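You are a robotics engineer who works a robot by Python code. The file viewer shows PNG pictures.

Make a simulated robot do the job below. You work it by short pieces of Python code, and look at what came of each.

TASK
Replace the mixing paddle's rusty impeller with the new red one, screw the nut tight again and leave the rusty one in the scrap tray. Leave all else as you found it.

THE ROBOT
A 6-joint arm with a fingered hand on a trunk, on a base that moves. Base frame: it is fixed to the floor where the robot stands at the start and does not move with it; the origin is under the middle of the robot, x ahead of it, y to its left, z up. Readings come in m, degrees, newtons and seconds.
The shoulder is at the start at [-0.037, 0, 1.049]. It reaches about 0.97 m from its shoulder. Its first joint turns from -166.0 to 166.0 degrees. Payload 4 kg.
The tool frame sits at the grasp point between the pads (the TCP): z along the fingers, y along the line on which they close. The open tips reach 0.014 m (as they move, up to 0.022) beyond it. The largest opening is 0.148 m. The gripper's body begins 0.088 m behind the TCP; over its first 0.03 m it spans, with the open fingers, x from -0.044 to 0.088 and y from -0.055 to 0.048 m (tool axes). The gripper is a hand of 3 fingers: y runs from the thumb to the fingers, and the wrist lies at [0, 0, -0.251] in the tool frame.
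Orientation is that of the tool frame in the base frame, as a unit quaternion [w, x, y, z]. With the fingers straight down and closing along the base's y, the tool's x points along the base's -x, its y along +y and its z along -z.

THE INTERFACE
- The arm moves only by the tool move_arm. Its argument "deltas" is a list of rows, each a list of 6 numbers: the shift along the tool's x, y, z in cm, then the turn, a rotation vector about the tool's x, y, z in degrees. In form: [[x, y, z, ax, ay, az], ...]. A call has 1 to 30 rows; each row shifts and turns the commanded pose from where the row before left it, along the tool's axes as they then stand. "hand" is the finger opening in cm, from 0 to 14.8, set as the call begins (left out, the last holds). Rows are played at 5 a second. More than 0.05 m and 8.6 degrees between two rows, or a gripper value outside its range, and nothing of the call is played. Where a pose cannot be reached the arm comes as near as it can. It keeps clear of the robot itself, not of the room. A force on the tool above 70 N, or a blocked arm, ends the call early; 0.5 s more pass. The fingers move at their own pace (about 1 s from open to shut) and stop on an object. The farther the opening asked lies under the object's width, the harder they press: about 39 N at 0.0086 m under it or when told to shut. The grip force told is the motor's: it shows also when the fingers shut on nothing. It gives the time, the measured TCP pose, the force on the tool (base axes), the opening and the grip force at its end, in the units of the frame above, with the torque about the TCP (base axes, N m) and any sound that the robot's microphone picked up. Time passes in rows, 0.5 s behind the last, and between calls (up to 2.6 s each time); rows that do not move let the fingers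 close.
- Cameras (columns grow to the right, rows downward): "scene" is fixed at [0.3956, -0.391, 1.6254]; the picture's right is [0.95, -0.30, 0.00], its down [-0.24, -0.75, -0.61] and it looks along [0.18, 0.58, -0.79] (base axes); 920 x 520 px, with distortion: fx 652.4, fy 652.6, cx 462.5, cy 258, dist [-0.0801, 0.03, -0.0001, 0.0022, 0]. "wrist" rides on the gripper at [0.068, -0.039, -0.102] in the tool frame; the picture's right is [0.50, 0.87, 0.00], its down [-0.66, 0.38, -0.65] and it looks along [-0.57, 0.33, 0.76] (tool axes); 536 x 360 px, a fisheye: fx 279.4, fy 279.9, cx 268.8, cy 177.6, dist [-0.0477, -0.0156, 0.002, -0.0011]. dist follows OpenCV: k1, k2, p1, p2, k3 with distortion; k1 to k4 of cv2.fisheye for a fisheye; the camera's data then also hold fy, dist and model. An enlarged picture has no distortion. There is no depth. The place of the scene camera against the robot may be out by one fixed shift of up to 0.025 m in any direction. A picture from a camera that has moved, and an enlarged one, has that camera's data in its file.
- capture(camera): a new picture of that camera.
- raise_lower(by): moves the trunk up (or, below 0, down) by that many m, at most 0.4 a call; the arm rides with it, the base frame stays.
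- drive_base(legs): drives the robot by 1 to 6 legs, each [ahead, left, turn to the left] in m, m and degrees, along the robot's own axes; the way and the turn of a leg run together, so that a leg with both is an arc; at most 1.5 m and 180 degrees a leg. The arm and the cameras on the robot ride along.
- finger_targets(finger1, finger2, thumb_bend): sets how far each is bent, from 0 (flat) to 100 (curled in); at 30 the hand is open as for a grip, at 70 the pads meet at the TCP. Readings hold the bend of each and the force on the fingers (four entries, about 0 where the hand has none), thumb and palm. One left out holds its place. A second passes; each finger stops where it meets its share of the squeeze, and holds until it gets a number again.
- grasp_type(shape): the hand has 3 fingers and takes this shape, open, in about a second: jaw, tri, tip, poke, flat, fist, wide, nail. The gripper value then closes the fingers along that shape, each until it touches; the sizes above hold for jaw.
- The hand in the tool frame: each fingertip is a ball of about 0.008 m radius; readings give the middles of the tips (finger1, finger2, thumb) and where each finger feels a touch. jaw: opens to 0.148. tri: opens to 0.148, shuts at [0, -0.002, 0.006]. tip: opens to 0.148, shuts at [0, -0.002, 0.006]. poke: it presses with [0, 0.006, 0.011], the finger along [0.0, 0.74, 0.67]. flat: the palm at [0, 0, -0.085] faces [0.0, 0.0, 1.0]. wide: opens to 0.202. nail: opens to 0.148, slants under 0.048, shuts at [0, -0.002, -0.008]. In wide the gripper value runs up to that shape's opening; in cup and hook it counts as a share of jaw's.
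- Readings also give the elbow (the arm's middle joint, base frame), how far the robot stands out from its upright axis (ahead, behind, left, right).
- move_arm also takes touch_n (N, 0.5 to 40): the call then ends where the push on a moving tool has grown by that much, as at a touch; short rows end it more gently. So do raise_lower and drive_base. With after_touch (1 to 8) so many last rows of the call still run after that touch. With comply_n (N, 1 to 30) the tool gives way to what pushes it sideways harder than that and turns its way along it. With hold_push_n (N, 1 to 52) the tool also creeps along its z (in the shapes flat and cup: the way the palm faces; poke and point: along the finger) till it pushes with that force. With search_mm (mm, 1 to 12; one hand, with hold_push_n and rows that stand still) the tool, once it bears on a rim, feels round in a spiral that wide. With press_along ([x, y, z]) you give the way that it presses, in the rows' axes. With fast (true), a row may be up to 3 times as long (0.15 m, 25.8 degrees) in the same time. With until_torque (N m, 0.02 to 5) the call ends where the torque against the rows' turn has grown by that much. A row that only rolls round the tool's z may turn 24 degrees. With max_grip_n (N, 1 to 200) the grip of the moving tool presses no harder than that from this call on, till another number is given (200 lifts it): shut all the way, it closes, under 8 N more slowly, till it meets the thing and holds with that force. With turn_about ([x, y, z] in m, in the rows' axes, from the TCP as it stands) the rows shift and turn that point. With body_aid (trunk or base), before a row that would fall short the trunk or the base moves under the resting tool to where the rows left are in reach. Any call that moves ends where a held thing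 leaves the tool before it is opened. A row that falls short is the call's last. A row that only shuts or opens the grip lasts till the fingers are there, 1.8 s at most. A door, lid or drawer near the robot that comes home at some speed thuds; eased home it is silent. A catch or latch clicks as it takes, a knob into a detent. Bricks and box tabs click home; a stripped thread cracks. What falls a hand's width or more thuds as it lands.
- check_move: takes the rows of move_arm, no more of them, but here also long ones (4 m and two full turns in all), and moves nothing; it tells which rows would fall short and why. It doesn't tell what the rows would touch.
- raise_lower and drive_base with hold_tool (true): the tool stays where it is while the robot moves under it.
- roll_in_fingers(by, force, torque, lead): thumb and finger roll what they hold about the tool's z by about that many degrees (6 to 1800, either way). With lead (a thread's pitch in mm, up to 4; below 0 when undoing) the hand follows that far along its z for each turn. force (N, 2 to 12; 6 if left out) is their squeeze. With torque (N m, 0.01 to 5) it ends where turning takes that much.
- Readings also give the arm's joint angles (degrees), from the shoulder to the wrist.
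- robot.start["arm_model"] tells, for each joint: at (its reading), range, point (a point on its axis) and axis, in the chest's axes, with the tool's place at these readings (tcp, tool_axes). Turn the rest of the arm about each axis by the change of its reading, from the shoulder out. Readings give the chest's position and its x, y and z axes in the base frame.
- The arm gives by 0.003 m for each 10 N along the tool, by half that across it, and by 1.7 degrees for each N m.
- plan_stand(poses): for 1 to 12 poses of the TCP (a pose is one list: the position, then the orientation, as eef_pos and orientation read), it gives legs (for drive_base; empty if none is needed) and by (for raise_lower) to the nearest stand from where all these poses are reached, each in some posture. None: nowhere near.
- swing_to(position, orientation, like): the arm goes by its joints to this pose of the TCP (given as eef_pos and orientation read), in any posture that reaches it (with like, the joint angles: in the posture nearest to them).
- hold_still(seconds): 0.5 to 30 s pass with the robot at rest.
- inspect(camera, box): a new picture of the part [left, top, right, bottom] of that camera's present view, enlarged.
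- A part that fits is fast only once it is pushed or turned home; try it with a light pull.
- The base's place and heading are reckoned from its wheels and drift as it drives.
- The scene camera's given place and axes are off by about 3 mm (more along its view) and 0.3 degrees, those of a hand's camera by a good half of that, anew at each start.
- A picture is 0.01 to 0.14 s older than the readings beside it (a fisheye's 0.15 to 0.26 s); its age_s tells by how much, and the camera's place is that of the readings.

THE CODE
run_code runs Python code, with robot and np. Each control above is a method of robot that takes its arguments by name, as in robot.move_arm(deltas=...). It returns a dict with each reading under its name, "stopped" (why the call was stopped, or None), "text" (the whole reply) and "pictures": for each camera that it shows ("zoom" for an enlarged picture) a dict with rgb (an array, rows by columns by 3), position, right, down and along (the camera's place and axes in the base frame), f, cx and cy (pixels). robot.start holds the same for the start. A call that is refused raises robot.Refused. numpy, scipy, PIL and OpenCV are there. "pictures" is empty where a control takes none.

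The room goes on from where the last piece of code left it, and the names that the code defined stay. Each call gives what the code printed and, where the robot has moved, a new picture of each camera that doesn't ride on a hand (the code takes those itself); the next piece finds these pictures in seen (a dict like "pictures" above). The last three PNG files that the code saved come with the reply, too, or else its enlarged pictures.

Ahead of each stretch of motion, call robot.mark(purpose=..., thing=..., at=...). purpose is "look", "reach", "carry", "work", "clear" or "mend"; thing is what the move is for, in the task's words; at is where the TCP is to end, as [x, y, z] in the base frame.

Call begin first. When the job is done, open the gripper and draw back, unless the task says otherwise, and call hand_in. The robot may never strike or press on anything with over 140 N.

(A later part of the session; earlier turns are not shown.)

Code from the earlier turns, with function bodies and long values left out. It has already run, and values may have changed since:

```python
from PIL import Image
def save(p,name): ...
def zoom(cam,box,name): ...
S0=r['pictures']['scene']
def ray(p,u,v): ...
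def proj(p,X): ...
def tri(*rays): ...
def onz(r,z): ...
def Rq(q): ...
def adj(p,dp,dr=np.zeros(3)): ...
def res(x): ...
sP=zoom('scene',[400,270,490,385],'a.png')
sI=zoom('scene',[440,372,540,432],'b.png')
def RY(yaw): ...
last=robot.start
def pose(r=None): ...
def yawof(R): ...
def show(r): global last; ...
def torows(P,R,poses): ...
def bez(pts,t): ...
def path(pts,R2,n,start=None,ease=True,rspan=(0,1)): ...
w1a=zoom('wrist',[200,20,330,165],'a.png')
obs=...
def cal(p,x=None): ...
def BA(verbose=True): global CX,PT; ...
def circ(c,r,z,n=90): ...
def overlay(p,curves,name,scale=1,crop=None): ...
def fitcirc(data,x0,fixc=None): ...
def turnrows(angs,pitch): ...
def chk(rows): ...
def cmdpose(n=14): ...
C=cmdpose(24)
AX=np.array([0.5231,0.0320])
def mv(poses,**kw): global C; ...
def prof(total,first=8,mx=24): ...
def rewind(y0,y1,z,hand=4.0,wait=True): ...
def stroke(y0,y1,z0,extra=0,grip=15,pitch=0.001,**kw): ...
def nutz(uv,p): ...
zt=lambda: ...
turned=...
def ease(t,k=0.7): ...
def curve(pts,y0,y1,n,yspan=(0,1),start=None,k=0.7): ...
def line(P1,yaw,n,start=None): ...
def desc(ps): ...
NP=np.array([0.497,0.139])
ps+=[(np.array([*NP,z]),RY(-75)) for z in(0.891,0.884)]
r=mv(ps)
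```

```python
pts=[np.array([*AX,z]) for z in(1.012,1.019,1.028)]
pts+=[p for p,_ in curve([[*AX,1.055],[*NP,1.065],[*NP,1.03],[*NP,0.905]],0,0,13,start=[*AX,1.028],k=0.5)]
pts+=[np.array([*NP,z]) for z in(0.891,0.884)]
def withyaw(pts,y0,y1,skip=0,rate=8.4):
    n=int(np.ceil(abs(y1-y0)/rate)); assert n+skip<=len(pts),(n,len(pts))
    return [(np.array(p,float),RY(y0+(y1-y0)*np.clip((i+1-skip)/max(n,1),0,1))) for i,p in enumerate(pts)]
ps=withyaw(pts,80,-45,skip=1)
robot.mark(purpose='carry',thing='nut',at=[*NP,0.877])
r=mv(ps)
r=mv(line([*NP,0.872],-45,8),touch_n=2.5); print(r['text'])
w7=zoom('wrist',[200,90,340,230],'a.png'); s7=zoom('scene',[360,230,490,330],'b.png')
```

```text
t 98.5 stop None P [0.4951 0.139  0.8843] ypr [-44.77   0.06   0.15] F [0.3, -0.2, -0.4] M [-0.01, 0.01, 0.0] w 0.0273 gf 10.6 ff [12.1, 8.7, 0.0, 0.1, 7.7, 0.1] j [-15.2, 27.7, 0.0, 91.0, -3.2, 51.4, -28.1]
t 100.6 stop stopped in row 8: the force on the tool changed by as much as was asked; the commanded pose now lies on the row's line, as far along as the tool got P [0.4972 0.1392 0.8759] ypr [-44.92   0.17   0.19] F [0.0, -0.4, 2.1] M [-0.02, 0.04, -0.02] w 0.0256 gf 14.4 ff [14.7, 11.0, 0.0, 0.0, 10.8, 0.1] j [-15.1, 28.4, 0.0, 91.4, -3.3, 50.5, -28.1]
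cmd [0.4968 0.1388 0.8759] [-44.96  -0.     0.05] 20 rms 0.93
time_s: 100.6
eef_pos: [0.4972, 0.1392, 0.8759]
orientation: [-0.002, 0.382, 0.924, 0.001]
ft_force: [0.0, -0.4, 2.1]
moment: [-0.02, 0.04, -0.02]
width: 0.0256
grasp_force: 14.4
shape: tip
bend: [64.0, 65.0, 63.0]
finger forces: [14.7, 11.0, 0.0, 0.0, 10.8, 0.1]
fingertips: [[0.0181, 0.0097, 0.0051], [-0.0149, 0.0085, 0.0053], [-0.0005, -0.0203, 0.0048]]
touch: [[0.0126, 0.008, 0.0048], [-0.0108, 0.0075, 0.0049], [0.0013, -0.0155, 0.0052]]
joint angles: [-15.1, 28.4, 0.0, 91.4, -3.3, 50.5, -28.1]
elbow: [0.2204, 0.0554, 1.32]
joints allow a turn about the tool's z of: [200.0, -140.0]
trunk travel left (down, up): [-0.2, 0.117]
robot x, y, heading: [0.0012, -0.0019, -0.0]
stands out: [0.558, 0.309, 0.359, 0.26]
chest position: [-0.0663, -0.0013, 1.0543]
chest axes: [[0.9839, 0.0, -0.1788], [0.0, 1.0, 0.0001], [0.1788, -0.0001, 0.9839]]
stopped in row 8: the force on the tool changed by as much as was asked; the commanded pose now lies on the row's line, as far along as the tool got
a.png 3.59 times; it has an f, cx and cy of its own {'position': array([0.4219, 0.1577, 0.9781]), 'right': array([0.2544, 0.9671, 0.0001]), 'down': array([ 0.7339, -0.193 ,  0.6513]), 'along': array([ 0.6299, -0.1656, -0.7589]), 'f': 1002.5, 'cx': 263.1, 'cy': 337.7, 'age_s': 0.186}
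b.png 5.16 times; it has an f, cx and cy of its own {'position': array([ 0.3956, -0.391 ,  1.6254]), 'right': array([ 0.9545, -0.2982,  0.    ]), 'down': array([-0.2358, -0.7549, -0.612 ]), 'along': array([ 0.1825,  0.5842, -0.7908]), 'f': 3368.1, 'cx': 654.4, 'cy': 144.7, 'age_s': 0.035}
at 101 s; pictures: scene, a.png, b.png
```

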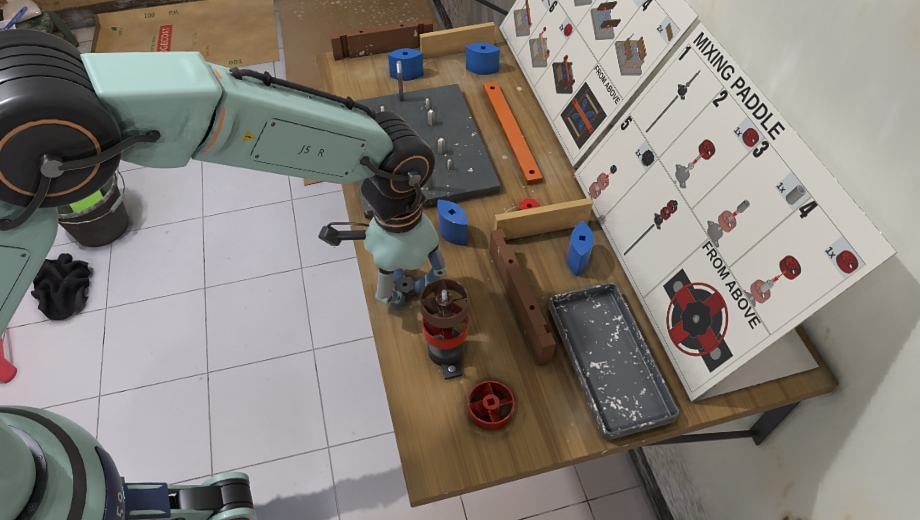

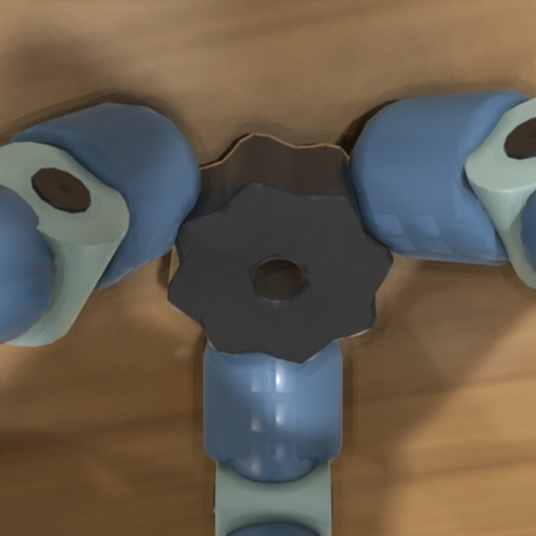

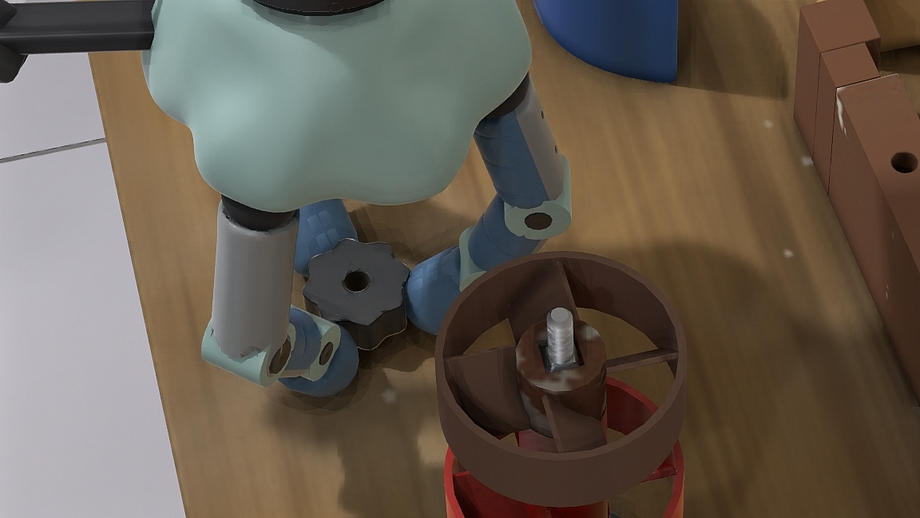

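```python
NUTP=pose()[0].copy(); NUTC=C
t1=zoom('scene',[540,270,690,445],'a.png'); s8=zoom('scene',[415,272,475,332],'b.png'); 
W7=robot.capture(camera='wrist')['pictures']['wrist']; W7['Rt']=pose()[1]; w7['Rt']=pose()[1]; save(W7,'c.png')
```

```text
a.png 2.91 times; it has an f, cx and cy of its own {'position': array([ 0.3956, -0.391 ,  1.6254]), 'right': array([ 0.9545, -0.2982,  0.    ]), 'down': array([-0.2358, -0.7549, -0.612 ]), 'along': array([ 0.1825,  0.5842, -0.7908]), 'f': 1901.2, 'cx': 11.2, 'cy': -35.1, 'age_s': 0.035}
b.png 8.61 times; it has an f, cx and cy of its own {'position': array([ 0.3956, -0.391 ,  1.6254]), 'right': array([ 0.9545, -0.2982,  0.    ]), 'down': array([-0.2358, -0.7549, -0.612 ]), 'along': array([ 0.1825,  0.5842, -0.7908]), 'f': 5616.8, 'cx': 610.8, 'cy': -120.5, 'age_s': 0.035}
at 101 s; pictures: a.png, b.png, c.png
```

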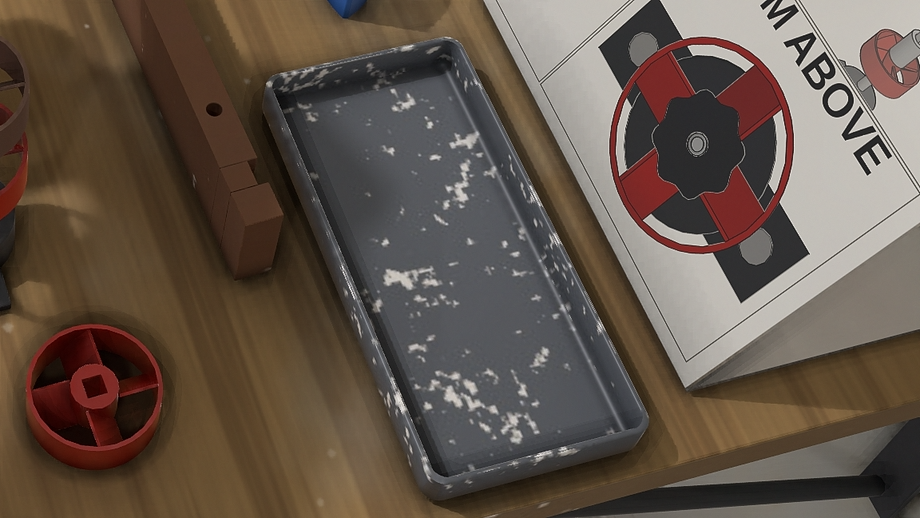

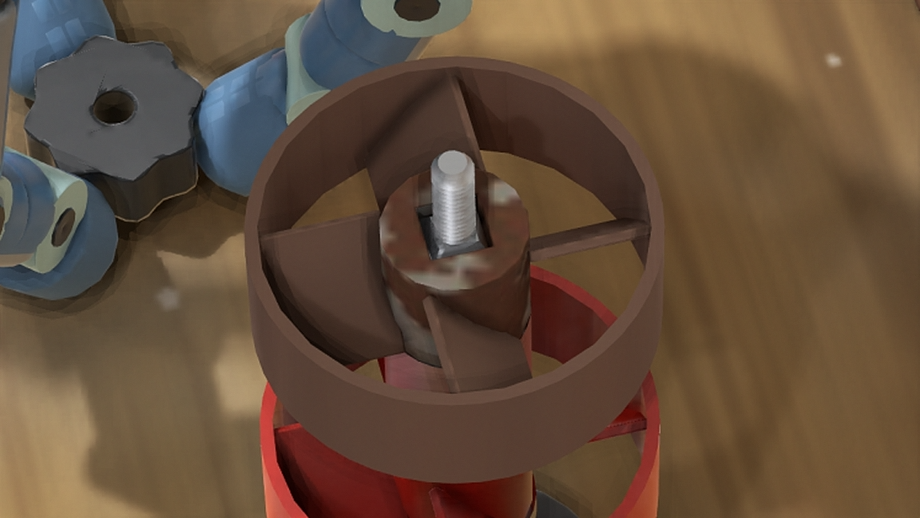

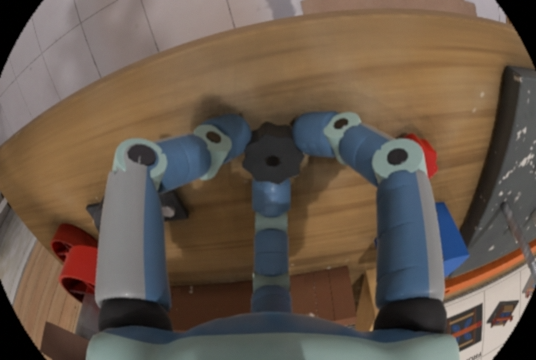

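```python
obs+=[('nutT',w7,278,279,1.5),('nutT',s7,356,281,1.0),('studtop',s8,453,161.5,1.5)]
BA(False); print(PT['nutT'],PT['studtop'],PT['imp'],PT['nuttop'])
T=cal(t1)
print('near wall bottom',onz(ray(T,540,477),0.857), [ (z,onz(ray(T,537,453),z)) for z in(0.875,0.88,0.885)])
zr=0.879
for u in[(275,90),(437,470),(455,45),(640,420),(268,85),(428,478),(460,42),(648,420)]: print(u,onz(ray(T,*u),zr))
print('board',onz(ray(T,690,389),0.857),onz(ray(T,490,15),0.857))
print('beam end',onz(ray(T,236,280),0.857),onz(ray(T,272,270),0.857))
# finger pins at 5.86 opening
for n,a,b in[('thumb pin2',(180,122),(224,156))]: pass
# blades
def ang(p,a,b,z):
    A=onz(ray(cal(p),*a),z);B=onz(ray(cal(p),*b),z); d=B-A; return round(float(np.degrees(np.arctan2(d[1],d[0]))),1)
print('rusty blades',ang(s8,(261,236),(379,214),.981),ang(s8,(531,240),(648,219),.981),ang(s8,(480,165),(456,75),.981),ang(s8,(451,390),(427,299),.981),'hole',ang(s8,(432,259),(493,247),.9823))
print('new blades',ang(sI,(286,271),(395,242),.876),ang(sI,(540,283),(653,252),.876),ang(sI,(490,195),(452,93),.876),ang(sI,(483,430),(447,331),.876),'hole',ang(sI,(449,293),(507,276),.877))
print('foot',ang(sP,(461,488),(538,471),.862))
print(fitcirc([(sI,[(269,262),(668,262),(468,76),(475,447),(326,129),(612,133),(327,394),(608,396)]),(w1a,[(160,507),(226,463),(80,463)])],[*PT['imp'][:2],.029,.877]))
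```

```text
cal [ 0.0168  0.004   0.0002 -0.0054 -0.0033  0.      0.0023 -0.0014 -0.0013
  0.0025  0.0034 -0.0006] 
sd [0.0021 0.0023 0.0024 0.0025 0.0025 0.0026 0.0009 0.0008 0.0012 0.0016
 0.0015 0.0024] rms 0.5619350330165245
[0.4957 0.1403 0.8756] [0.5238 0.0317 0.9984] [ 0.5532 -0.0655  0.8768] [0.5239 0.0318 1.0003]
near wall bottom [ 0.7239 -0.1516  0.857 ] [(0.875, array([ 0.7203, -0.1473,  0.875 ])), (0.88, array([ 0.7182, -0.1489,  0.88  ])), (0.885, array([ 0.7162, -0.1505,  0.885 ]))]
(275, 90) [0.6832 0.0511 0.879 ]
(437, 470) [ 0.6759 -0.143   0.879 ]
(455, 45) [0.7757 0.0497 0.879 ]
(640, 420) [ 0.7666 -0.1482  0.879 ]
(268, 85) [0.6811 0.0547 0.879 ]
(428, 478) [ 0.6709 -0.1451  0.879 ]
(460, 42) [0.7787 0.0506 0.879 ]
(648, 420) [ 0.7698 -0.1492  0.879 ]
board [ 0.8049 -0.1348  0.857 ] [0.8111 0.0741 0.857 ]
beam end [ 0.6352 -0.0266  0.857 ] [ 0.6527 -0.0267  0.857 ]
rusty blades -4.4 -5.0 85.8 86.2 hole -3.9
new blades -1.3 -1.0 90.1 90.2 hole 0.1
foot -3.5
(array([ 0.5535, -0.0651,  0.029 ,  0.8768]), array([-0.18,  0.07,  0.07, -0.08, -0.2 ,  0.5 ,  0.43, -0.2 , -0.12,
       -0.3 ,  0.02]))
at 101 s; pictures: none, as the robot has not moved
```

```python
YI=-92
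pts=[C[0],C[0]+[0,0,0.006]]+[p for p,_ in curve([[*NP,1.03],[*NP,1.10],[*AX,1.075],[*AX,1.06],[*AX,0.99]],0,0,14,start=C[0]+[0,0,0.006],k=0.6)]+[np.array([*AX,z]) for z in(0.983,0.9805)]
ps=withyaw(pts,-45,YI,skip=6,rate=6.5); desc(ps)
```

```text
[0.4968 0.1388 0.8759] -45.0 d_ax 0.11 step 0.0 0.0
[0.4968 0.1388 0.8819] -45.0 d_ax 0.11 step 0.6 0.0
[0.4969 0.1387 0.9084] -45.0 d_ax 0.11 step 2.65 0.0
[0.4971 0.1382 0.9423] -45.0 d_ax 0.109 step 3.39 0.0
[0.4977 0.1357 0.9784] -45.0 d_ax 0.107 step 3.61 0.0
[0.4992 0.1297 1.0116] -45.0 d_ax 0.101 step 3.38 0.0
[0.5019 0.1189 1.0382] -50.9 d_ax 0.089 step 2.88 5.9
[0.5056 0.1036 1.0561] -56.8 d_ax 0.074 step 2.38 5.9
[0.51   0.0855 1.0647] -62.6 d_ax 0.055 step 2.06 5.9
[0.5145 0.0674 1.0651] -68.5 d_ax 0.036 step 1.87 5.9
[0.5182 0.052  1.0588] -74.4 d_ax 0.021 step 1.7 5.9
[0.5208 0.0413 1.0476] -80.2 d_ax 0.01 step 1.57 5.9
[0.5223 0.0352 1.0333] -86.1 d_ax 0.003 step 1.56 5.9
[0.5229 0.0327 1.0176] -92.0 d_ax 0.001 step 1.6 5.9
[0.5231 0.0321 1.0023] -92.0 d_ax 0.0 step 1.53 0.0
[0.5231 0.032  0.99  ] -92.0 d_ax 0.0 step 1.23 0.0
[0.5231 0.032  0.983 ] -92.0 d_ax 0.0 step 0.7 0.0
[0.5231 0.032  0.9805] -92.0 d_ax 0.0 step 0.25 0.0
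at 101 s; pictures: none, as the robot has not moved
```

```python
robot.mark(purpose='reach',thing='rusty impeller',at=[*AX,0.9805])
r=mv(ps,hand=7.4)
r=mv([C]*3,hand=0,max_grip_n=15); print(r['text'])
def wz(box,name):
    z=zoom('wrist',box,name); z['Rt']=pose()[1]; z['Pt']=pose()[0]; return z
w9=wz([170,70,370,270],'a.png'); s9=zoom('scene',[375,235,515,345],'b.png'); ref9=last
```

```text
t 104.6 stop None P [0.5225 0.0324 0.9807] ypr [-91.78   0.08   0.08] F [-0.9, -0.1, 0.3] M [-0.01, 0.02, 0.01] w 0.0736 gf 0.1 ff [0.0, 0.0, 0.0, 0.1, 0.0, 0.0] j [-3.6, 22.2, 0.0, 82.7, -0.6, 64.9, 5.6]
t 106.3 stop None P [0.5225 0.0324 0.9804] ypr [-91.78   0.24   0.08] F [0.2, -0.6, -0.2] M [0.05, 0.0, 0.0] w 0.054 gf 14.6 ff [11.8, 13.2, 0.0, 0.0, 12.8, 0.0] j [-3.6, 22.2, 0.0, 82.8, -0.6, 64.9, 5.6]
time_s: 106.3
eef_pos: [0.5225, 0.0324, 0.9804]
orientation: [-0.002, 0.718, 0.696, -0.001]
ft_force: [0.2, -0.6, -0.2]
mean force: [0.09, -0.18, 0.2]
moment: [0.05, 0.0, 0.0]
width: 0.054
grasp_force: 14.6
shape: tip
bend: [57.0, 55.0, 55.0]
finger forces: [11.8, 13.2, 0.0, 0.0, 12.8, 0.0]
fingertips: [[0.0277, 0.0159, 0.0048], [-0.0305, 0.0175, 0.0061], [0.0002, -0.0349, 0.0049]]
touch: [[0.0236, 0.0148, 0.0056], [-0.0267, 0.0134, 0.0057], [-0.0011, -0.0293, 0.0045]]
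joint angles: [-3.6, 22.2, 0.0, 82.8, -0.6, 64.9, 5.6]
elbow: [0.198, 0.0092, 1.3421]
joints allow a turn about the tool's z of: [160.0, -170.0]
trunk travel left (down, up): [-0.2, 0.117]
robot x, y, heading: [0.0012, -0.0019, -0.0]
stands out: [0.572, 0.309, 0.359, 0.26]
chest position: [-0.0661, -0.0012, 1.0543]
chest axes: [[0.9839, 0.0, -0.1789], [0.0, 1.0, 0.0], [0.1789, 0.0, 0.9839]]
a.png 2.39 times; it has an f, cx and cy of its own {'position': array([0.4876, 0.0998, 1.0831]), 'right': array([ 0.882 ,  0.4712, -0.0023]), 'down': array([ 0.3588, -0.6681,  0.6518]), 'along': array([ 0.3056, -0.5757, -0.7584]), 'f': 666.5, 'cx': 264.1, 'cy': 290.3, 'age_s': 0.18}
b.png 4.69 times; it has an f, cx and cy of its own {'position': array([ 0.3956, -0.391 ,  1.6254]), 'right': array([ 0.9545, -0.2982,  0.    ]), 'down': array([-0.2358, -0.7549, -0.612 ]), 'along': array([ 0.1825,  0.5842, -0.7908]), 'f': 3059.3, 'cx': 542.7, 'cy': 108.0, 'age_s': 0.029}
at 106 s; pictures: scene, a.png, b.png
```

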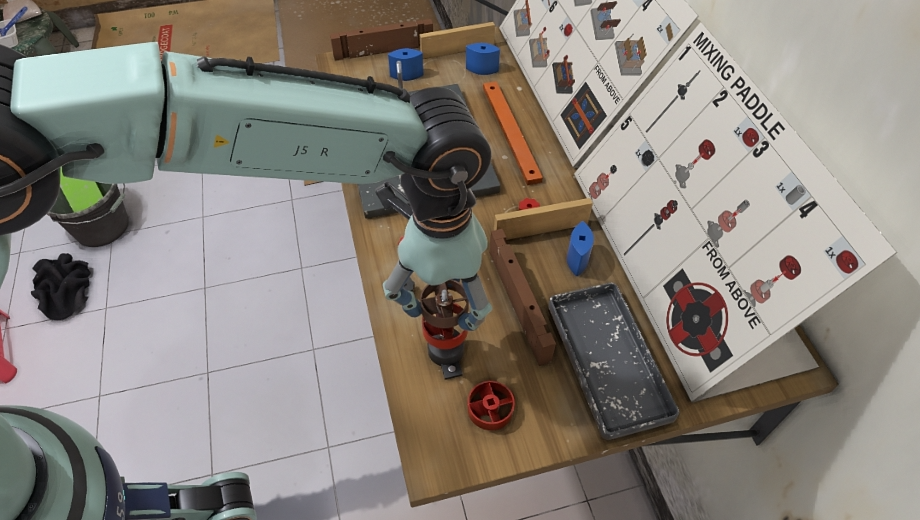

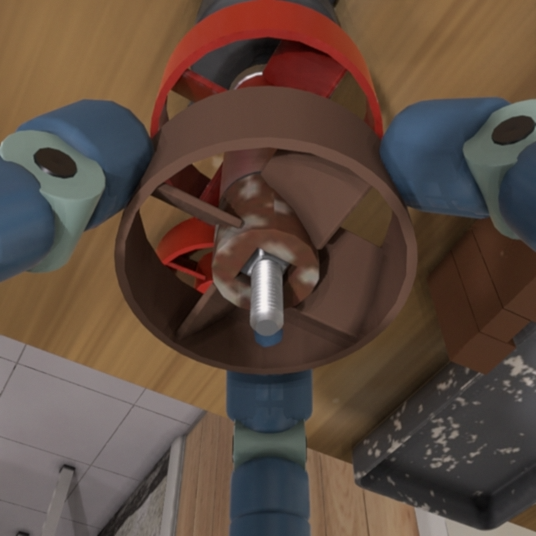

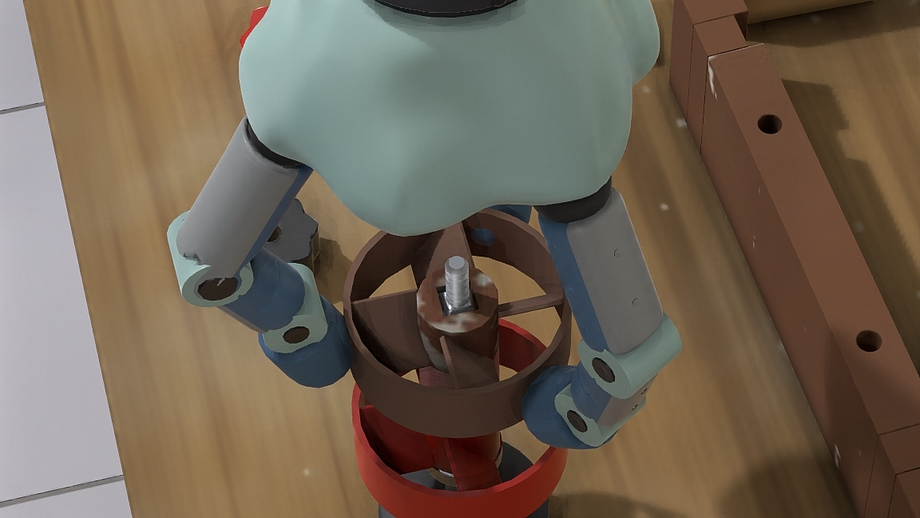

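```python
P,R=pose()
for uv in[(296,335),(218,289),(259,338),(275,368),(320,388)]:
    o,d=ray(cal(s9),*uv)
    for off in(-0.011,0):
        t=(P[1]+off+0.0015-o[1])/d[1]; print(uv,off,(o+t*d-P))
for z in(0.878,0.882,0.886): print(z,[onz(ray(cal(w9),*u),z) for u in[(355,480),(492,529),(355,450),(420,402)]])
for z in(0.878,0.882,0.886): print(z,[onz(ray(cal(t1),*u),z) for u in[(436,481),(645,428)]])
```

```text
(296, 335) -0.011 [-0.0422 -0.0095  0.0174]
(296, 335) 0 [-0.0404  0.0015  0.0005]
(218, 289) -0.011 [-0.0596 -0.0095  0.045 ]
(218, 289) 0 [-0.0582  0.0015  0.0288]
(259, 338) -0.011 [-0.0514 -0.0095  0.0201]
(259, 338) 0 [-0.0498  0.0015  0.0034]
(275, 368) -0.011 [-0.0483 -0.0095  0.0053]
(275, 368) 0 [-0.0467  0.0015 -0.0119]
(320, 388) -0.011 [-0.0376 -0.0095 -0.009 ]
(320, 388) 0 [-0.0357  0.0015 -0.0265]
0.878 [array([ 0.6749, -0.148 ,  0.878 ]), array([ 0.7726, -0.1517,  0.878 ]), array([ 0.6603, -0.1257,  0.878 ]), array([ 0.6667, -0.0795,  0.878 ])]
0.882 [array([ 0.6712, -0.1432,  0.882 ]), array([ 0.767 , -0.1468,  0.882 ]), array([ 0.6569, -0.1213,  0.882 ]), array([ 0.6632, -0.076 ,  0.882 ])]
0.886 [array([ 0.6676, -0.1383,  0.886 ]), array([ 0.7615, -0.1419,  0.886 ]), array([ 0.6535, -0.1169,  0.886 ]), array([ 0.6597, -0.0725,  0.886 ])]
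0.878 [array([ 0.6738, -0.1469,  0.878 ]), array([ 0.7673, -0.1517,  0.878 ])]
0.882 [array([ 0.6724, -0.1482,  0.882 ]), array([ 0.7654, -0.153 ,  0.882 ])]
0.886 [array([ 0.671 , -0.1495,  0.886 ]), array([ 0.7635, -0.1542,  0.886 ])]
at 106 s; pictures: none, as the robot has not moved
```

```python
TP=np.array([0.7315,-0.068])
robot.mark(purpose='carry',thing='rusty impeller',at=[*TP,0.878])
r=mv(line([*AX,1.024],YI,9),touch_n=10)
if not r['stopped']:
    w10=wz([170,70,370,270],'b.png')
    ps=curve([[*AX,1.05],[0.66,-0.04,1.06],[*TP,1.02],[*TP,0.905]],YI,YI,14,k=0.8)
    r=mv(ps)
    w11=wz([130,40,410,320],'a.png'); s11=zoom('scene',[540,290,700,450],'c.png')
```

```text
t 108.6 stop None P [0.5219 0.0327 1.0237] ypr [-91.78   0.24   0.08] F [0.2, 0.3, -0.3] M [0.0, -0.01, 0.01] w 0.054 gf 14.9 ff [11.7, 13.1, 0.1, 0.1, 12.9, 0.0] j [-3.6, 20.2, 0.0, 78.8, -0.6, 70.9, 5.6]
b.png 2.39 times; it has an f, cx and cy of its own {'position': array([0.487 , 0.1016, 1.1251]), 'right': array([ 0.8815,  0.4722, -0.0016]), 'down': array([ 0.3587, -0.6674,  0.6527]), 'along': array([ 0.3071, -0.5759, -0.7577]), 'f': 666.5, 'cx': 264.1, 'cy': 290.3, 'age_s': 0.204}
t 110.8 stop None P [ 0.648  -0.0295  1.0294] ypr [-91.78   0.    -0.  ] F [-0.4, -0.6, -1.6] M [-0.02, -0.03, -0.02] w 0.054 gf 15.2 ff [11.6, 14.0, 0.0, 0.0, 13.4, 0.0] j [2.7, 54.8, 0.0, 13.0, 0.6, 102.0, -0.8]
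a.png 1.51 times; it has an f, cx and cy of its own {'position': array([0.6111, 0.0388, 1.132 ]), 'right': array([ 0.8811,  0.4728, -0.0004]), 'down': array([ 0.3582, -0.667 ,  0.6534]), 'along': array([ 0.3086, -0.5759, -0.757 ]), 'f': 421.4, 'cx': 264.9, 'cy': 261.9, 'age_s': 0.182}
c.png 3.18 times; it has an f, cx and cy of its own {'position': array([ 0.3956, -0.391 ,  1.6254]), 'right': array([ 0.9545, -0.2982,  0.    ]), 'down': array([-0.2358, -0.7549, -0.612 ]), 'along': array([ 0.1825,  0.5842, -0.7908]), 'f': 2072.3, 'cx': -45.6, 'cy': -101.7, 'age_s': 0.031}
at 111 s; pictures: scene, b.png, a.png, c.png
```

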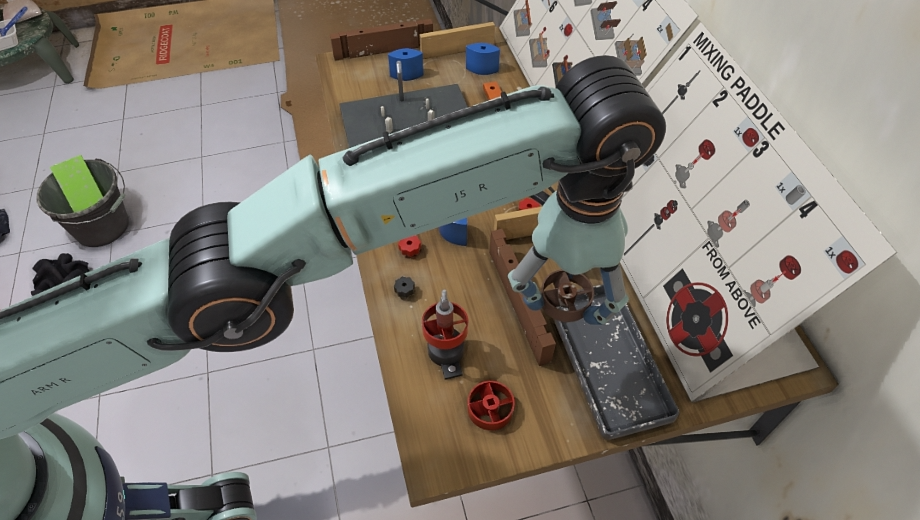

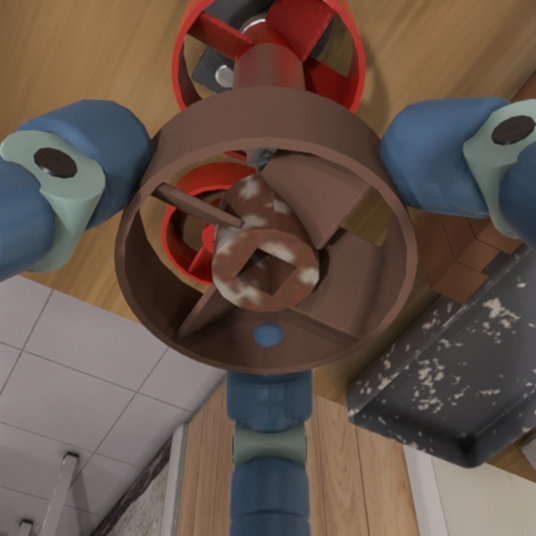

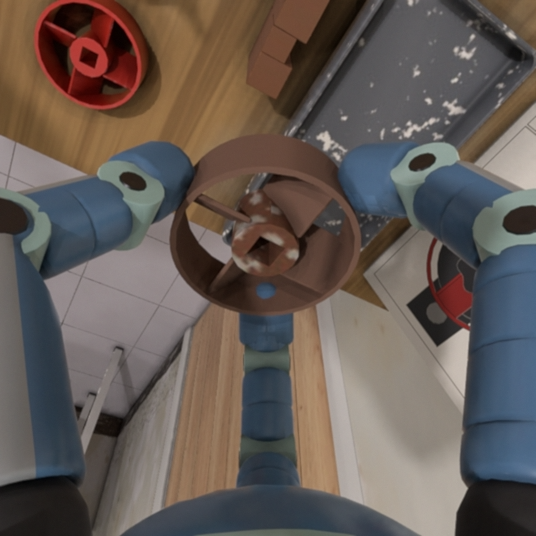

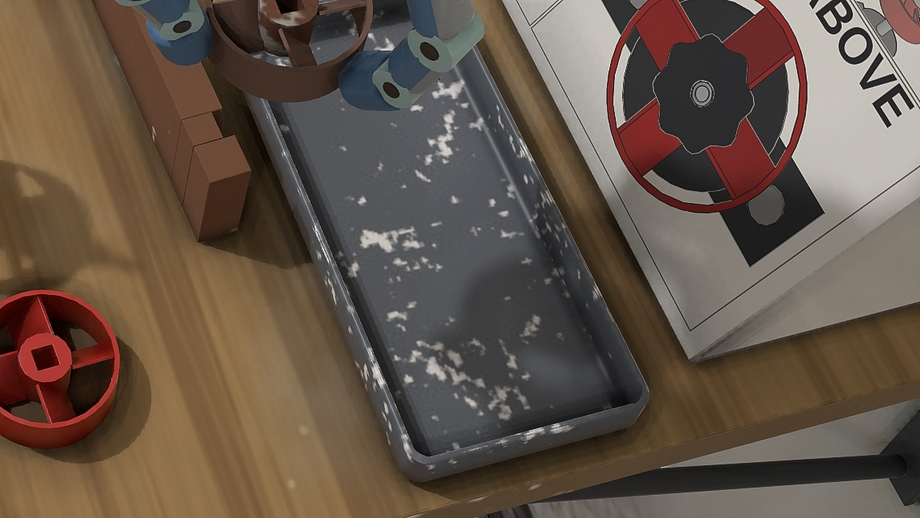

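```python
print(last['text'])
C=cmdpose(30)
def qof(R): q=R.as_quat(); return [float(q[3]),*map(float,q[:3])]
for z in(0.878,0.92):
    print(z,chk(torows(*C,[(np.array([*TP,z]),RY(YI))]))[1])
print(robot.plan_stand(poses=[[*TP,0.878,*qof(RY(YI))],[*TP,0.94,*qof(RY(YI))],[*AX,1.03,*qof(RY(YI))],[*NP,0.876,*qof(RY(-45))]])['text'])
```

```text
time_s: 110.8
eef_pos: [0.648, -0.0295, 1.0294]
orientation: [0.0, 0.718, 0.696, 0.0]
ft_force: [-0.4, -0.6, -1.6]
moment: [-0.02, -0.03, -0.02]
width: 0.054
grasp_force: 15.2
shape: tip
bend: [57.0, 55.0, 55.0]
finger forces: [11.6, 14.0, 0.0, 0.0, 13.4, 0.0]
fingertips: [[0.0277, 0.0159, 0.0048], [-0.0301, 0.0174, 0.0059], [0.0002, -0.0349, 0.0049]]
touch: [[0.0222, 0.0156, 0.0062], [-0.0265, 0.0137, 0.0064], [-0.0011, -0.0289, 0.0053]]
joint angles: [2.7, 54.8, 0.0, 13.0, 0.6, 102.0, -0.8]
elbow: [0.3202, -0.0156, 1.1699]
out of reach, approached as far as the arm can: row 8 (row 8: the arm is stretched; short by 0.024 m and 0.0 degrees)
joints allow a turn about the tool's z of: [170.0, -170.0]
trunk travel left (down, up): [-0.2, 0.117]
robot x, y, heading: [0.0012, -0.0019, -0.0]
stands out: [0.697, 0.309, 0.359, 0.26]
chest position: [-0.0659, -0.0012, 1.0543]
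chest axes: [[0.9838, 0.0, -0.1792], [0.0, 1.0, 0.0], [0.1792, 0.0, 0.9838]]
cmd [ 0.6481 -0.0308  1.0299] [-92.     0.01  -0.02] 14 rms 0.93
0.878 would fall short: row 1 (row 1: the arm is stretched; short by 0.166 m and 0.0 degrees; no clear posture reaches the last pose from here; it does with the base 0.2 m ahead and 0.0 to the left; it does with the tool turned by [-1.0, -30.0, 0.0] degrees about the base axes; with body_aid the robot looks for a place from which the rows are in reach)
fingertips at the last pose, as now bent (base frame): [[0.748, -0.041, 0.873], [0.747, -0.1, 0.872], [0.697, -0.067, 0.873]]
0.92 would fall short: row 1 (row 1: the arm is stretched; short by 0.139 m and 0.0 degrees; no clear posture reaches the last pose from here; it does with the base 0.2 m ahead and 0.0 to the left; it does with the tool turned by [-1.0, -30.0, 0.0] degrees about the base axes; with body_aid the robot looks for a place from which the rows are in reach)
fingertips at the last pose, as now bent (base frame): [[0.748, -0.041, 0.915], [0.747, -0.1, 0.914], [0.697, -0.067, 0.915]]
legs: [[0.225, 0.0, 0.0]]
by: 0.0
at 111 s; pictures: scene
```

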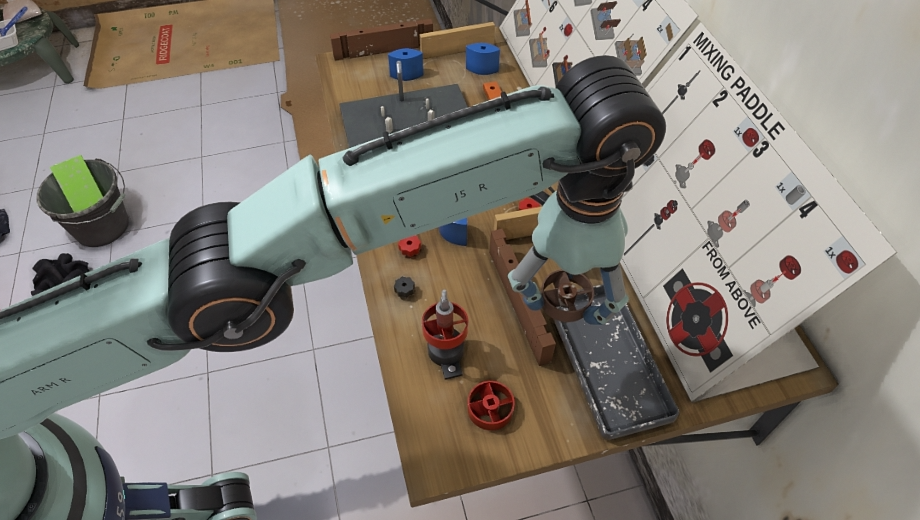

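```python
zb=zoom('scene',[0,330,440,520],'a.png')
Image.fromarray(S0['rgb']).crop((0,360,440,520)).resize((1320,480),Image.BICUBIC).save('b.png')
for z in(0,0.1,0.2,0.3,0.5,0.7): print(z,onz(ray(cal(S0),254,495),z),onz(ray(cal(S0),248,473),z))
Wn=robot.capture(camera='wrist')['pictures']['wrist']; save(Wn,'c.png')
s12=robot.inspect(camera='scene',box=[415,272,475,332])['pictures']['zoom']
for dx in(0.06,0.08,0.10,0.12):
    print(dx,[chk(torows(*C,[(np.array([TP[0]-dx,TP[1],z]),RY(YI))]))[1][:60] for z in(0.876,0.95,1.0)])
```

```text
a.png 1.99 times; it has an f, cx and cy of its own {'position': array([ 0.3956, -0.391 ,  1.6254]), 'right': array([ 0.9545, -0.2982,  0.    ]), 'down': array([-0.2358, -0.7549, -0.612 ]), 'along': array([ 0.1825,  0.5842, -0.7908]), 'f': 1295.5, 'cx': 964.7, 'cy': -34.3, 'age_s': 0.031}
0 [0.0729 0.2446 0.    ] [0.0651 0.3052 0.    ]
0.1 [0.0938 0.2058 0.1   ] [0.0864 0.2627 0.1   ]
0.2 [0.1146 0.1669 0.2   ] [0.1078 0.2201 0.2   ]
0.3 [0.1355 0.1281 0.3   ] [0.1292 0.1775 0.3   ]
0.5 [0.1773 0.0504 0.5   ] [0.1719 0.0923 0.5   ]
0.7 [ 0.2191 -0.0273  0.7   ] [0.2146 0.0072 0.7   ]
0.06 ['every row is in reach\nfingertips at the last pose, as now be', 'would fall short: row 1 (row 1: the arm is stretched; short ', 'would fall short: row 1 (row 1: the arm is stretched; short ']
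0.08 ['every row is in reach\nfingertips at the last pose, as now be', 'every row is in reach\nfingertips at the last pose, as now be', 'every row is in reach\nfingertips at the last pose, as now be']
0.1 ['every row is in reach\nfingertips at the last pose, as now be', 'every row is in reach\nfingertips at the last pose, as now be', 'every row is in reach\nfingertips at the last pose, as now be']
0.12 ['every row is in reach\nfingertips at the last pose, as now be', 'every row is in reach\nfingertips at the last pose, as now be', 'every row is in reach\nfingertips at the last pose, as now be']
at 111 s; pictures: scene, a.png, b.png, c.png
```

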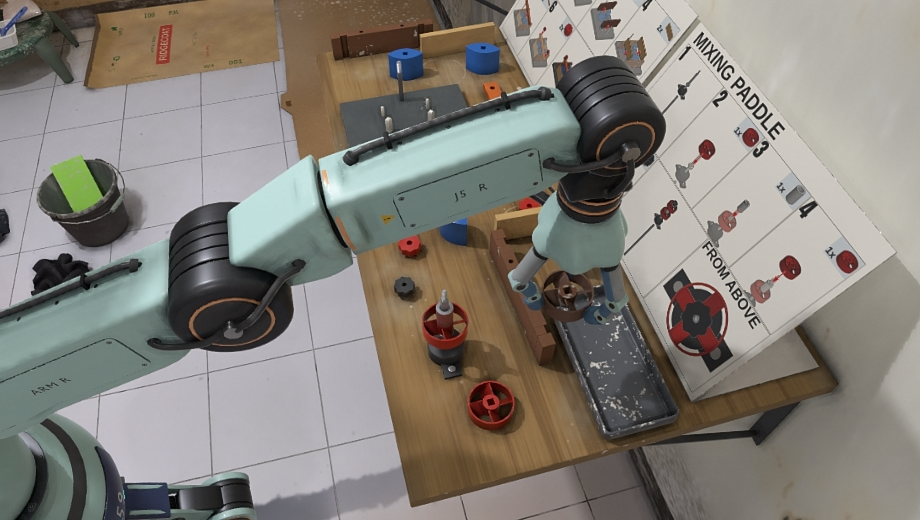

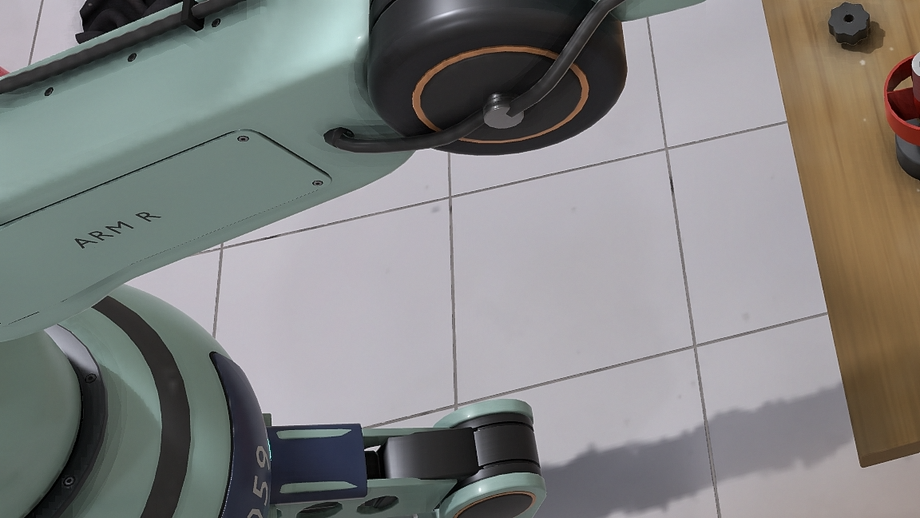

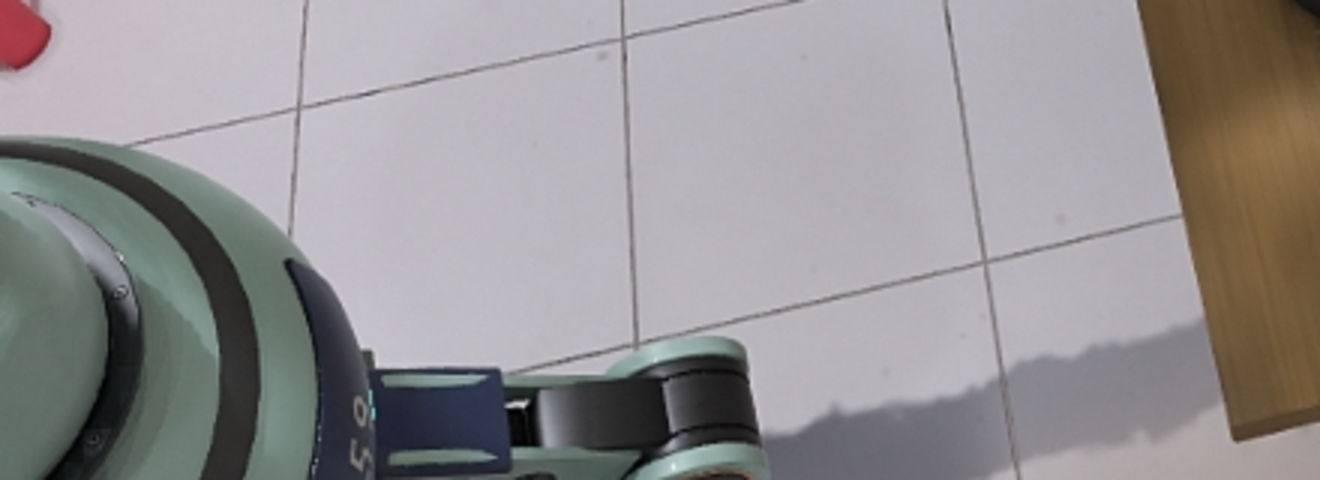

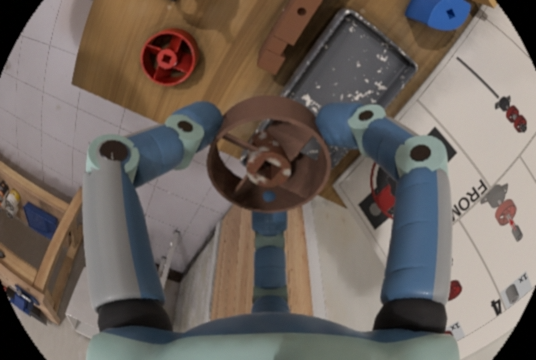

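```python
obs+=[('imp',w11,89.5,58,1.2),('studtop',w9,267,322,2),('imp',s11,45,356,1.5)]
BA(False); print(PT['imp'],PT['studtop'])
robot.mark(purpose='carry',thing='rusty impeller',at=[*TP,0.878])
r=show(robot.drive_base(legs=[[0.09,0,0]])); print(r['text'])
C=cmdpose(40)
w13=wz([130,40,410,320],'a.png'); s13=zoom('scene',[560,230,720,390],'b.png')
```

```text
cal [ 0.0162  0.0037  0.0007 -0.0057 -0.0033 -0.0008  0.0018 -0.0017 -0.0014
  0.002   0.0038  0.0004] 
sd [0.0021 0.0018 0.0023 0.0024 0.0023 0.0025 0.0007 0.0007 0.0012 0.0015
 0.0014 0.0021] rms 0.5877476530297793
[ 0.5532 -0.0658  0.8771] [0.5237 0.0312 0.9988]
t 112.2 stop None P [ 0.7394 -0.0287  1.031 ] ypr [-91.78   0.08   0.08] F [0.2, -0.9, -0.9] M [-0.01, 0.05, 0.01] w 0.054 gf 14.7 ff [12.1, 13.4, 0.0, 0.1, 13.0, 0.0] j [2.7, 54.7, 0.0, 13.1, 0.6, 101.9, -0.7]
time_s: 112.2
eef_pos: [0.7394, -0.0287, 1.031]
orientation: [-0.001, 0.718, 0.696, 0.0]
ft_force: [0.2, -0.9, -0.9]
moment: [-0.01, 0.05, 0.01]
width: 0.054
grasp_force: 14.7
shape: tip
bend: [57.0, 56.0, 55.0]
finger forces: [12.1, 13.4, 0.0, 0.1, 13.0, 0.0]
fingertips: [[0.0277, 0.0159, 0.0048], [-0.0301, 0.0179, 0.0066], [0.0002, -0.0349, 0.0049]]
touch: [[0.0226, 0.0147, 0.0044], [-0.0265, 0.0148, 0.0058], [-0.0012, -0.0289, 0.0052]]
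joint angles: [2.7, 54.7, 0.0, 13.1, 0.6, 101.9, -0.7]
elbow: [0.4078, -0.0124, 1.1716]
trunk travel left (down, up): [-0.2, 0.117]
robot x, y, heading: [0.0901, -0.0007, -0.2]
stands out: [0.698, 0.308, 0.359, 0.26]
chest position: [0.0239, 0.0007, 1.0528]
chest axes: [[0.9837, -0.0004, -0.1796], [0.0004, 1.0, 0.0], [0.1796, -0.0001, 0.9837]]
cmd [ 0.738  -0.0299  1.0301] [-91.87  -0.03   0.02] 16 rms 0.93
a.png 1.51 times; it has an f, cx and cy of its own {'position': array([0.7029, 0.0384, 1.1308]), 'right': array([0.882 , 0.4713, 0.0001]), 'down': array([ 0.3572, -0.6688,  0.652 ]), 'along': array([ 0.3073, -0.575 , -0.7583]), 'f': 421.4, 'cx': 264.9, 'cy': 261.9, 'age_s': 0.186}
b.png 3.19 times; it has an f, cx and cy of its own {'position': array([ 0.3956, -0.391 ,  1.6254]), 'right': array([ 0.9545, -0.2982,  0.    ]), 'down': array([-0.2358, -0.7549, -0.612 ]), 'along': array([ 0.1825,  0.5842, -0.7908]), 'f': 2083.3, 'cx': -112.1, 'cy': 90.2, 'age_s': 0.035}
at 112 s; pictures: scene, a.png, b.png
```

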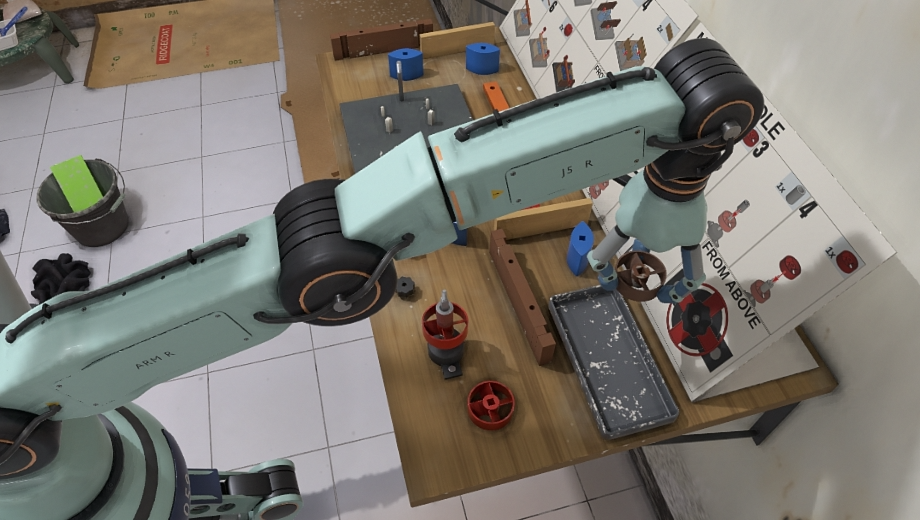

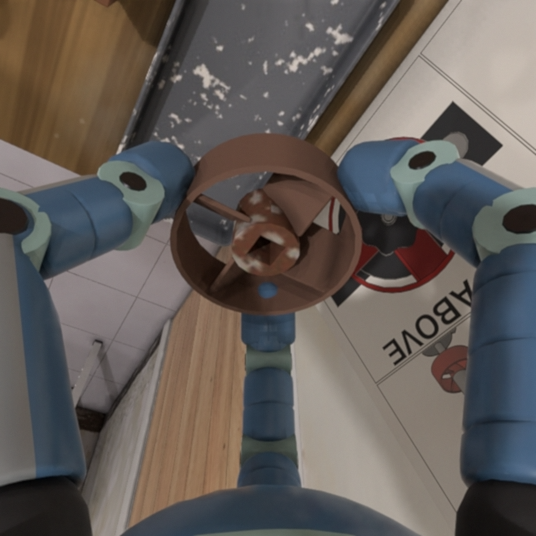

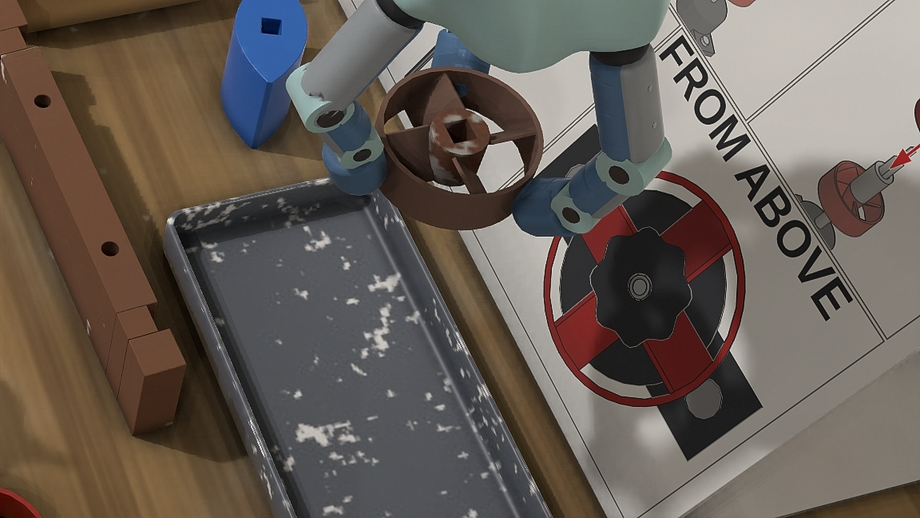

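```python
P,R=pose()
hub_t=Rq(ref9['orientation']).inv().apply(np.array([0.5237,0.0315,0.9821])-np.array(ref9['eef_pos'])); print('hub in tool',hub_t)
Hp=P+R.apply(hub_t); Hs=onz(ray(cal(s13),458.5,131),Hp[2]); print(Hp,Hs,Hs-Hp)
ps=curve([[TP[0],-0.06,1.0],[*TP,0.96],[*TP,0.905]],YI,YI,8,k=0.8)
t=robot.check_move(deltas=torows(*C,ps))['text']; print(t)
if t.startswith('every row') and np.linalg.norm(Hs-Hp)<0.005:
    r=mv(ps)
    w14=wz([130,40,410,320],'a.png'); s14=zoom('scene',[550,300,690,440],'b.png')
    ring=circ(pose()[0],.029,0.86)
```

```text
hub in tool [-0.0009  0.0012 -0.0017]
[ 0.7406 -0.0296  1.0327] [ 0.7382 -0.031   1.0327] [-0.0024 -0.0014  0.    ]
every row is in reach
fingertips at the last pose, as now bent (base frame): [[0.748, -0.041, 0.9], [0.748, -0.099, 0.899], [0.697, -0.067, 0.9]]
t 114.2 stop None P [ 0.7318 -0.0688  0.9039] ypr [-91.78   0.24   0.08] F [-0.5, -0.4, -0.7] M [0.03, 0.01, -0.01] w 0.054 gf 15.2 ff [11.3, 13.8, 0.1, 0.0, 13.7, 0.0] j [6.1, 48.4, 0.0, 47.3, 1.2, 74.3, -4.5]
a.png 1.51 times; it has an f, cx and cy of its own {'position': array([0.6956, 0.0003, 1.0047]), 'right': array([ 0.8816,  0.472 , -0.002 ]), 'down': array([ 0.3588, -0.6673,  0.6527]), 'along': array([ 0.3068, -0.5761, -0.7577]), 'f': 421.4, 'cx': 264.9, 'cy': 261.9, 'age_s': 0.198}
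b.png 3.63 times; it has an f, cx and cy of its own {'position': array([ 0.3956, -0.391 ,  1.6254]), 'right': array([ 0.9545, -0.2982,  0.    ]), 'down': array([-0.2358, -0.7549, -0.612 ]), 'along': array([ 0.1825,  0.5842, -0.7908]), 'f': 2370.4, 'cx': -117.6, 'cy': -152.8, 'age_s': 0.047}
at 114 s; pictures: scene, a.png, b.png
```

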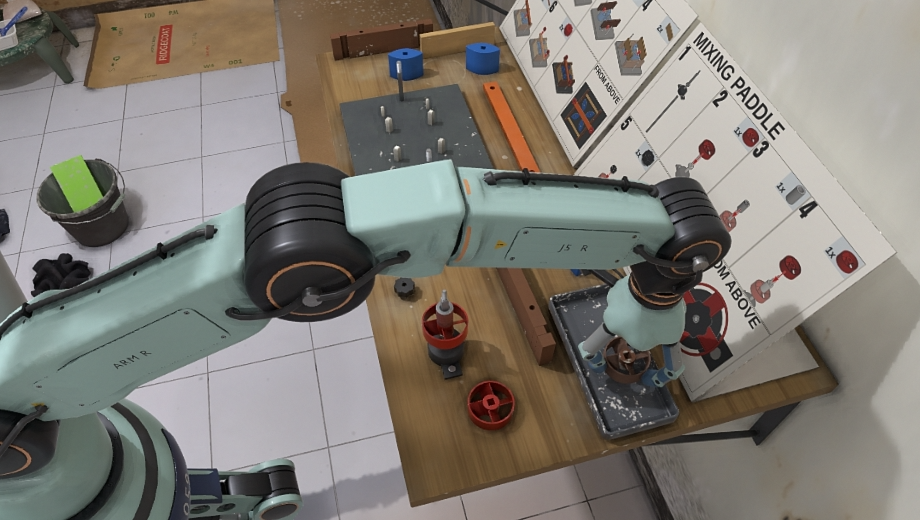

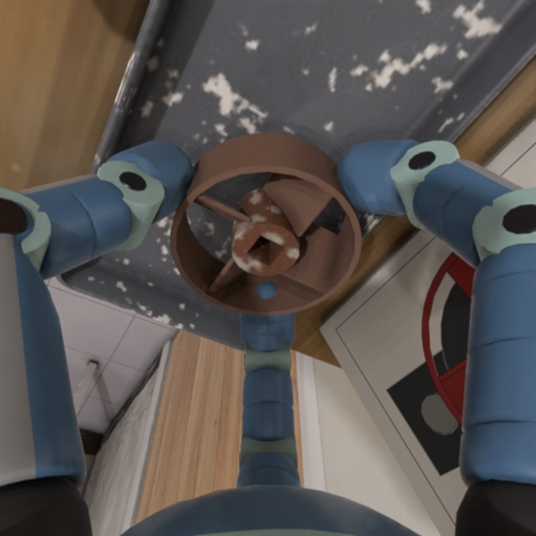

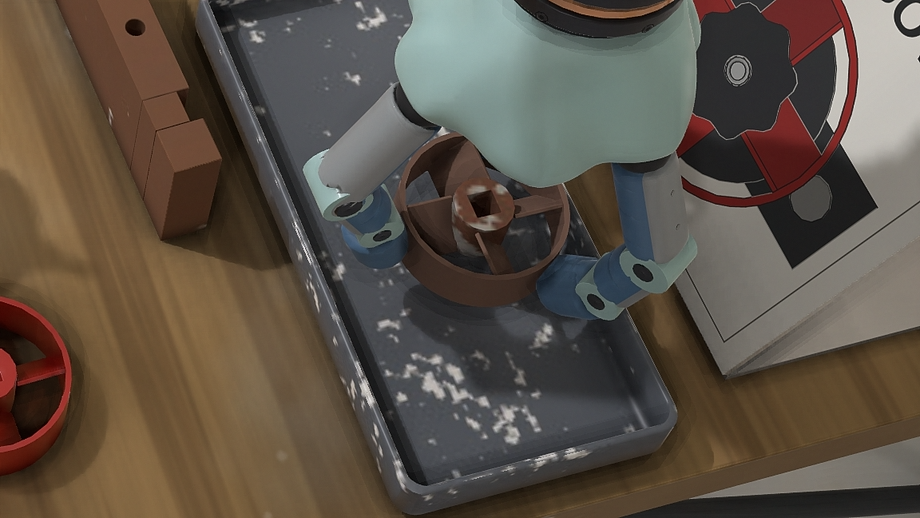

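```python
P,R=pose()
for z in(0.878,0.882):
    print(z,[(onz(ray(cal(w14),*u),z)-P).round(4) for u in[(133,100),(165,15),(460,128),(530,55),(385,220)]])
Hp=P+R.apply(hub_t); Hs=onz(ray(cal(s14),484.5,203),Hp[2]); print(Hs-Hp)
for u in[(300,232),(612,272),(660,400),(410,470)]: print(onz(ray(cal(s14),*u),0.88)-P-(Hs-Hp))
```

```text
0.878 [array([-0.0517,  0.0121, -0.0259]), array([-0.0507,  0.038 , -0.0259]), array([ 0.0414,  0.0521, -0.0259]), array([ 0.0431,  0.0771, -0.0259]), array([ 0.0429,  0.0132, -0.0259])]
0.882 [array([-0.0513,  0.0139, -0.0219]), array([-0.0503,  0.0391, -0.0219]), array([ 0.039 ,  0.0527, -0.0219]), array([ 0.0406,  0.0769, -0.0219]), array([ 0.0404,  0.015 , -0.0219])]
[-0.001   0.0002  0.    ]
[-0.0549  0.0192 -0.0239]
[ 0.043  -0.0276 -0.0239]
[ 0.0356 -0.0753 -0.0239]
[-0.0555 -0.0729 -0.0239]
at 114 s; pictures: none, as the robot has not moved
```

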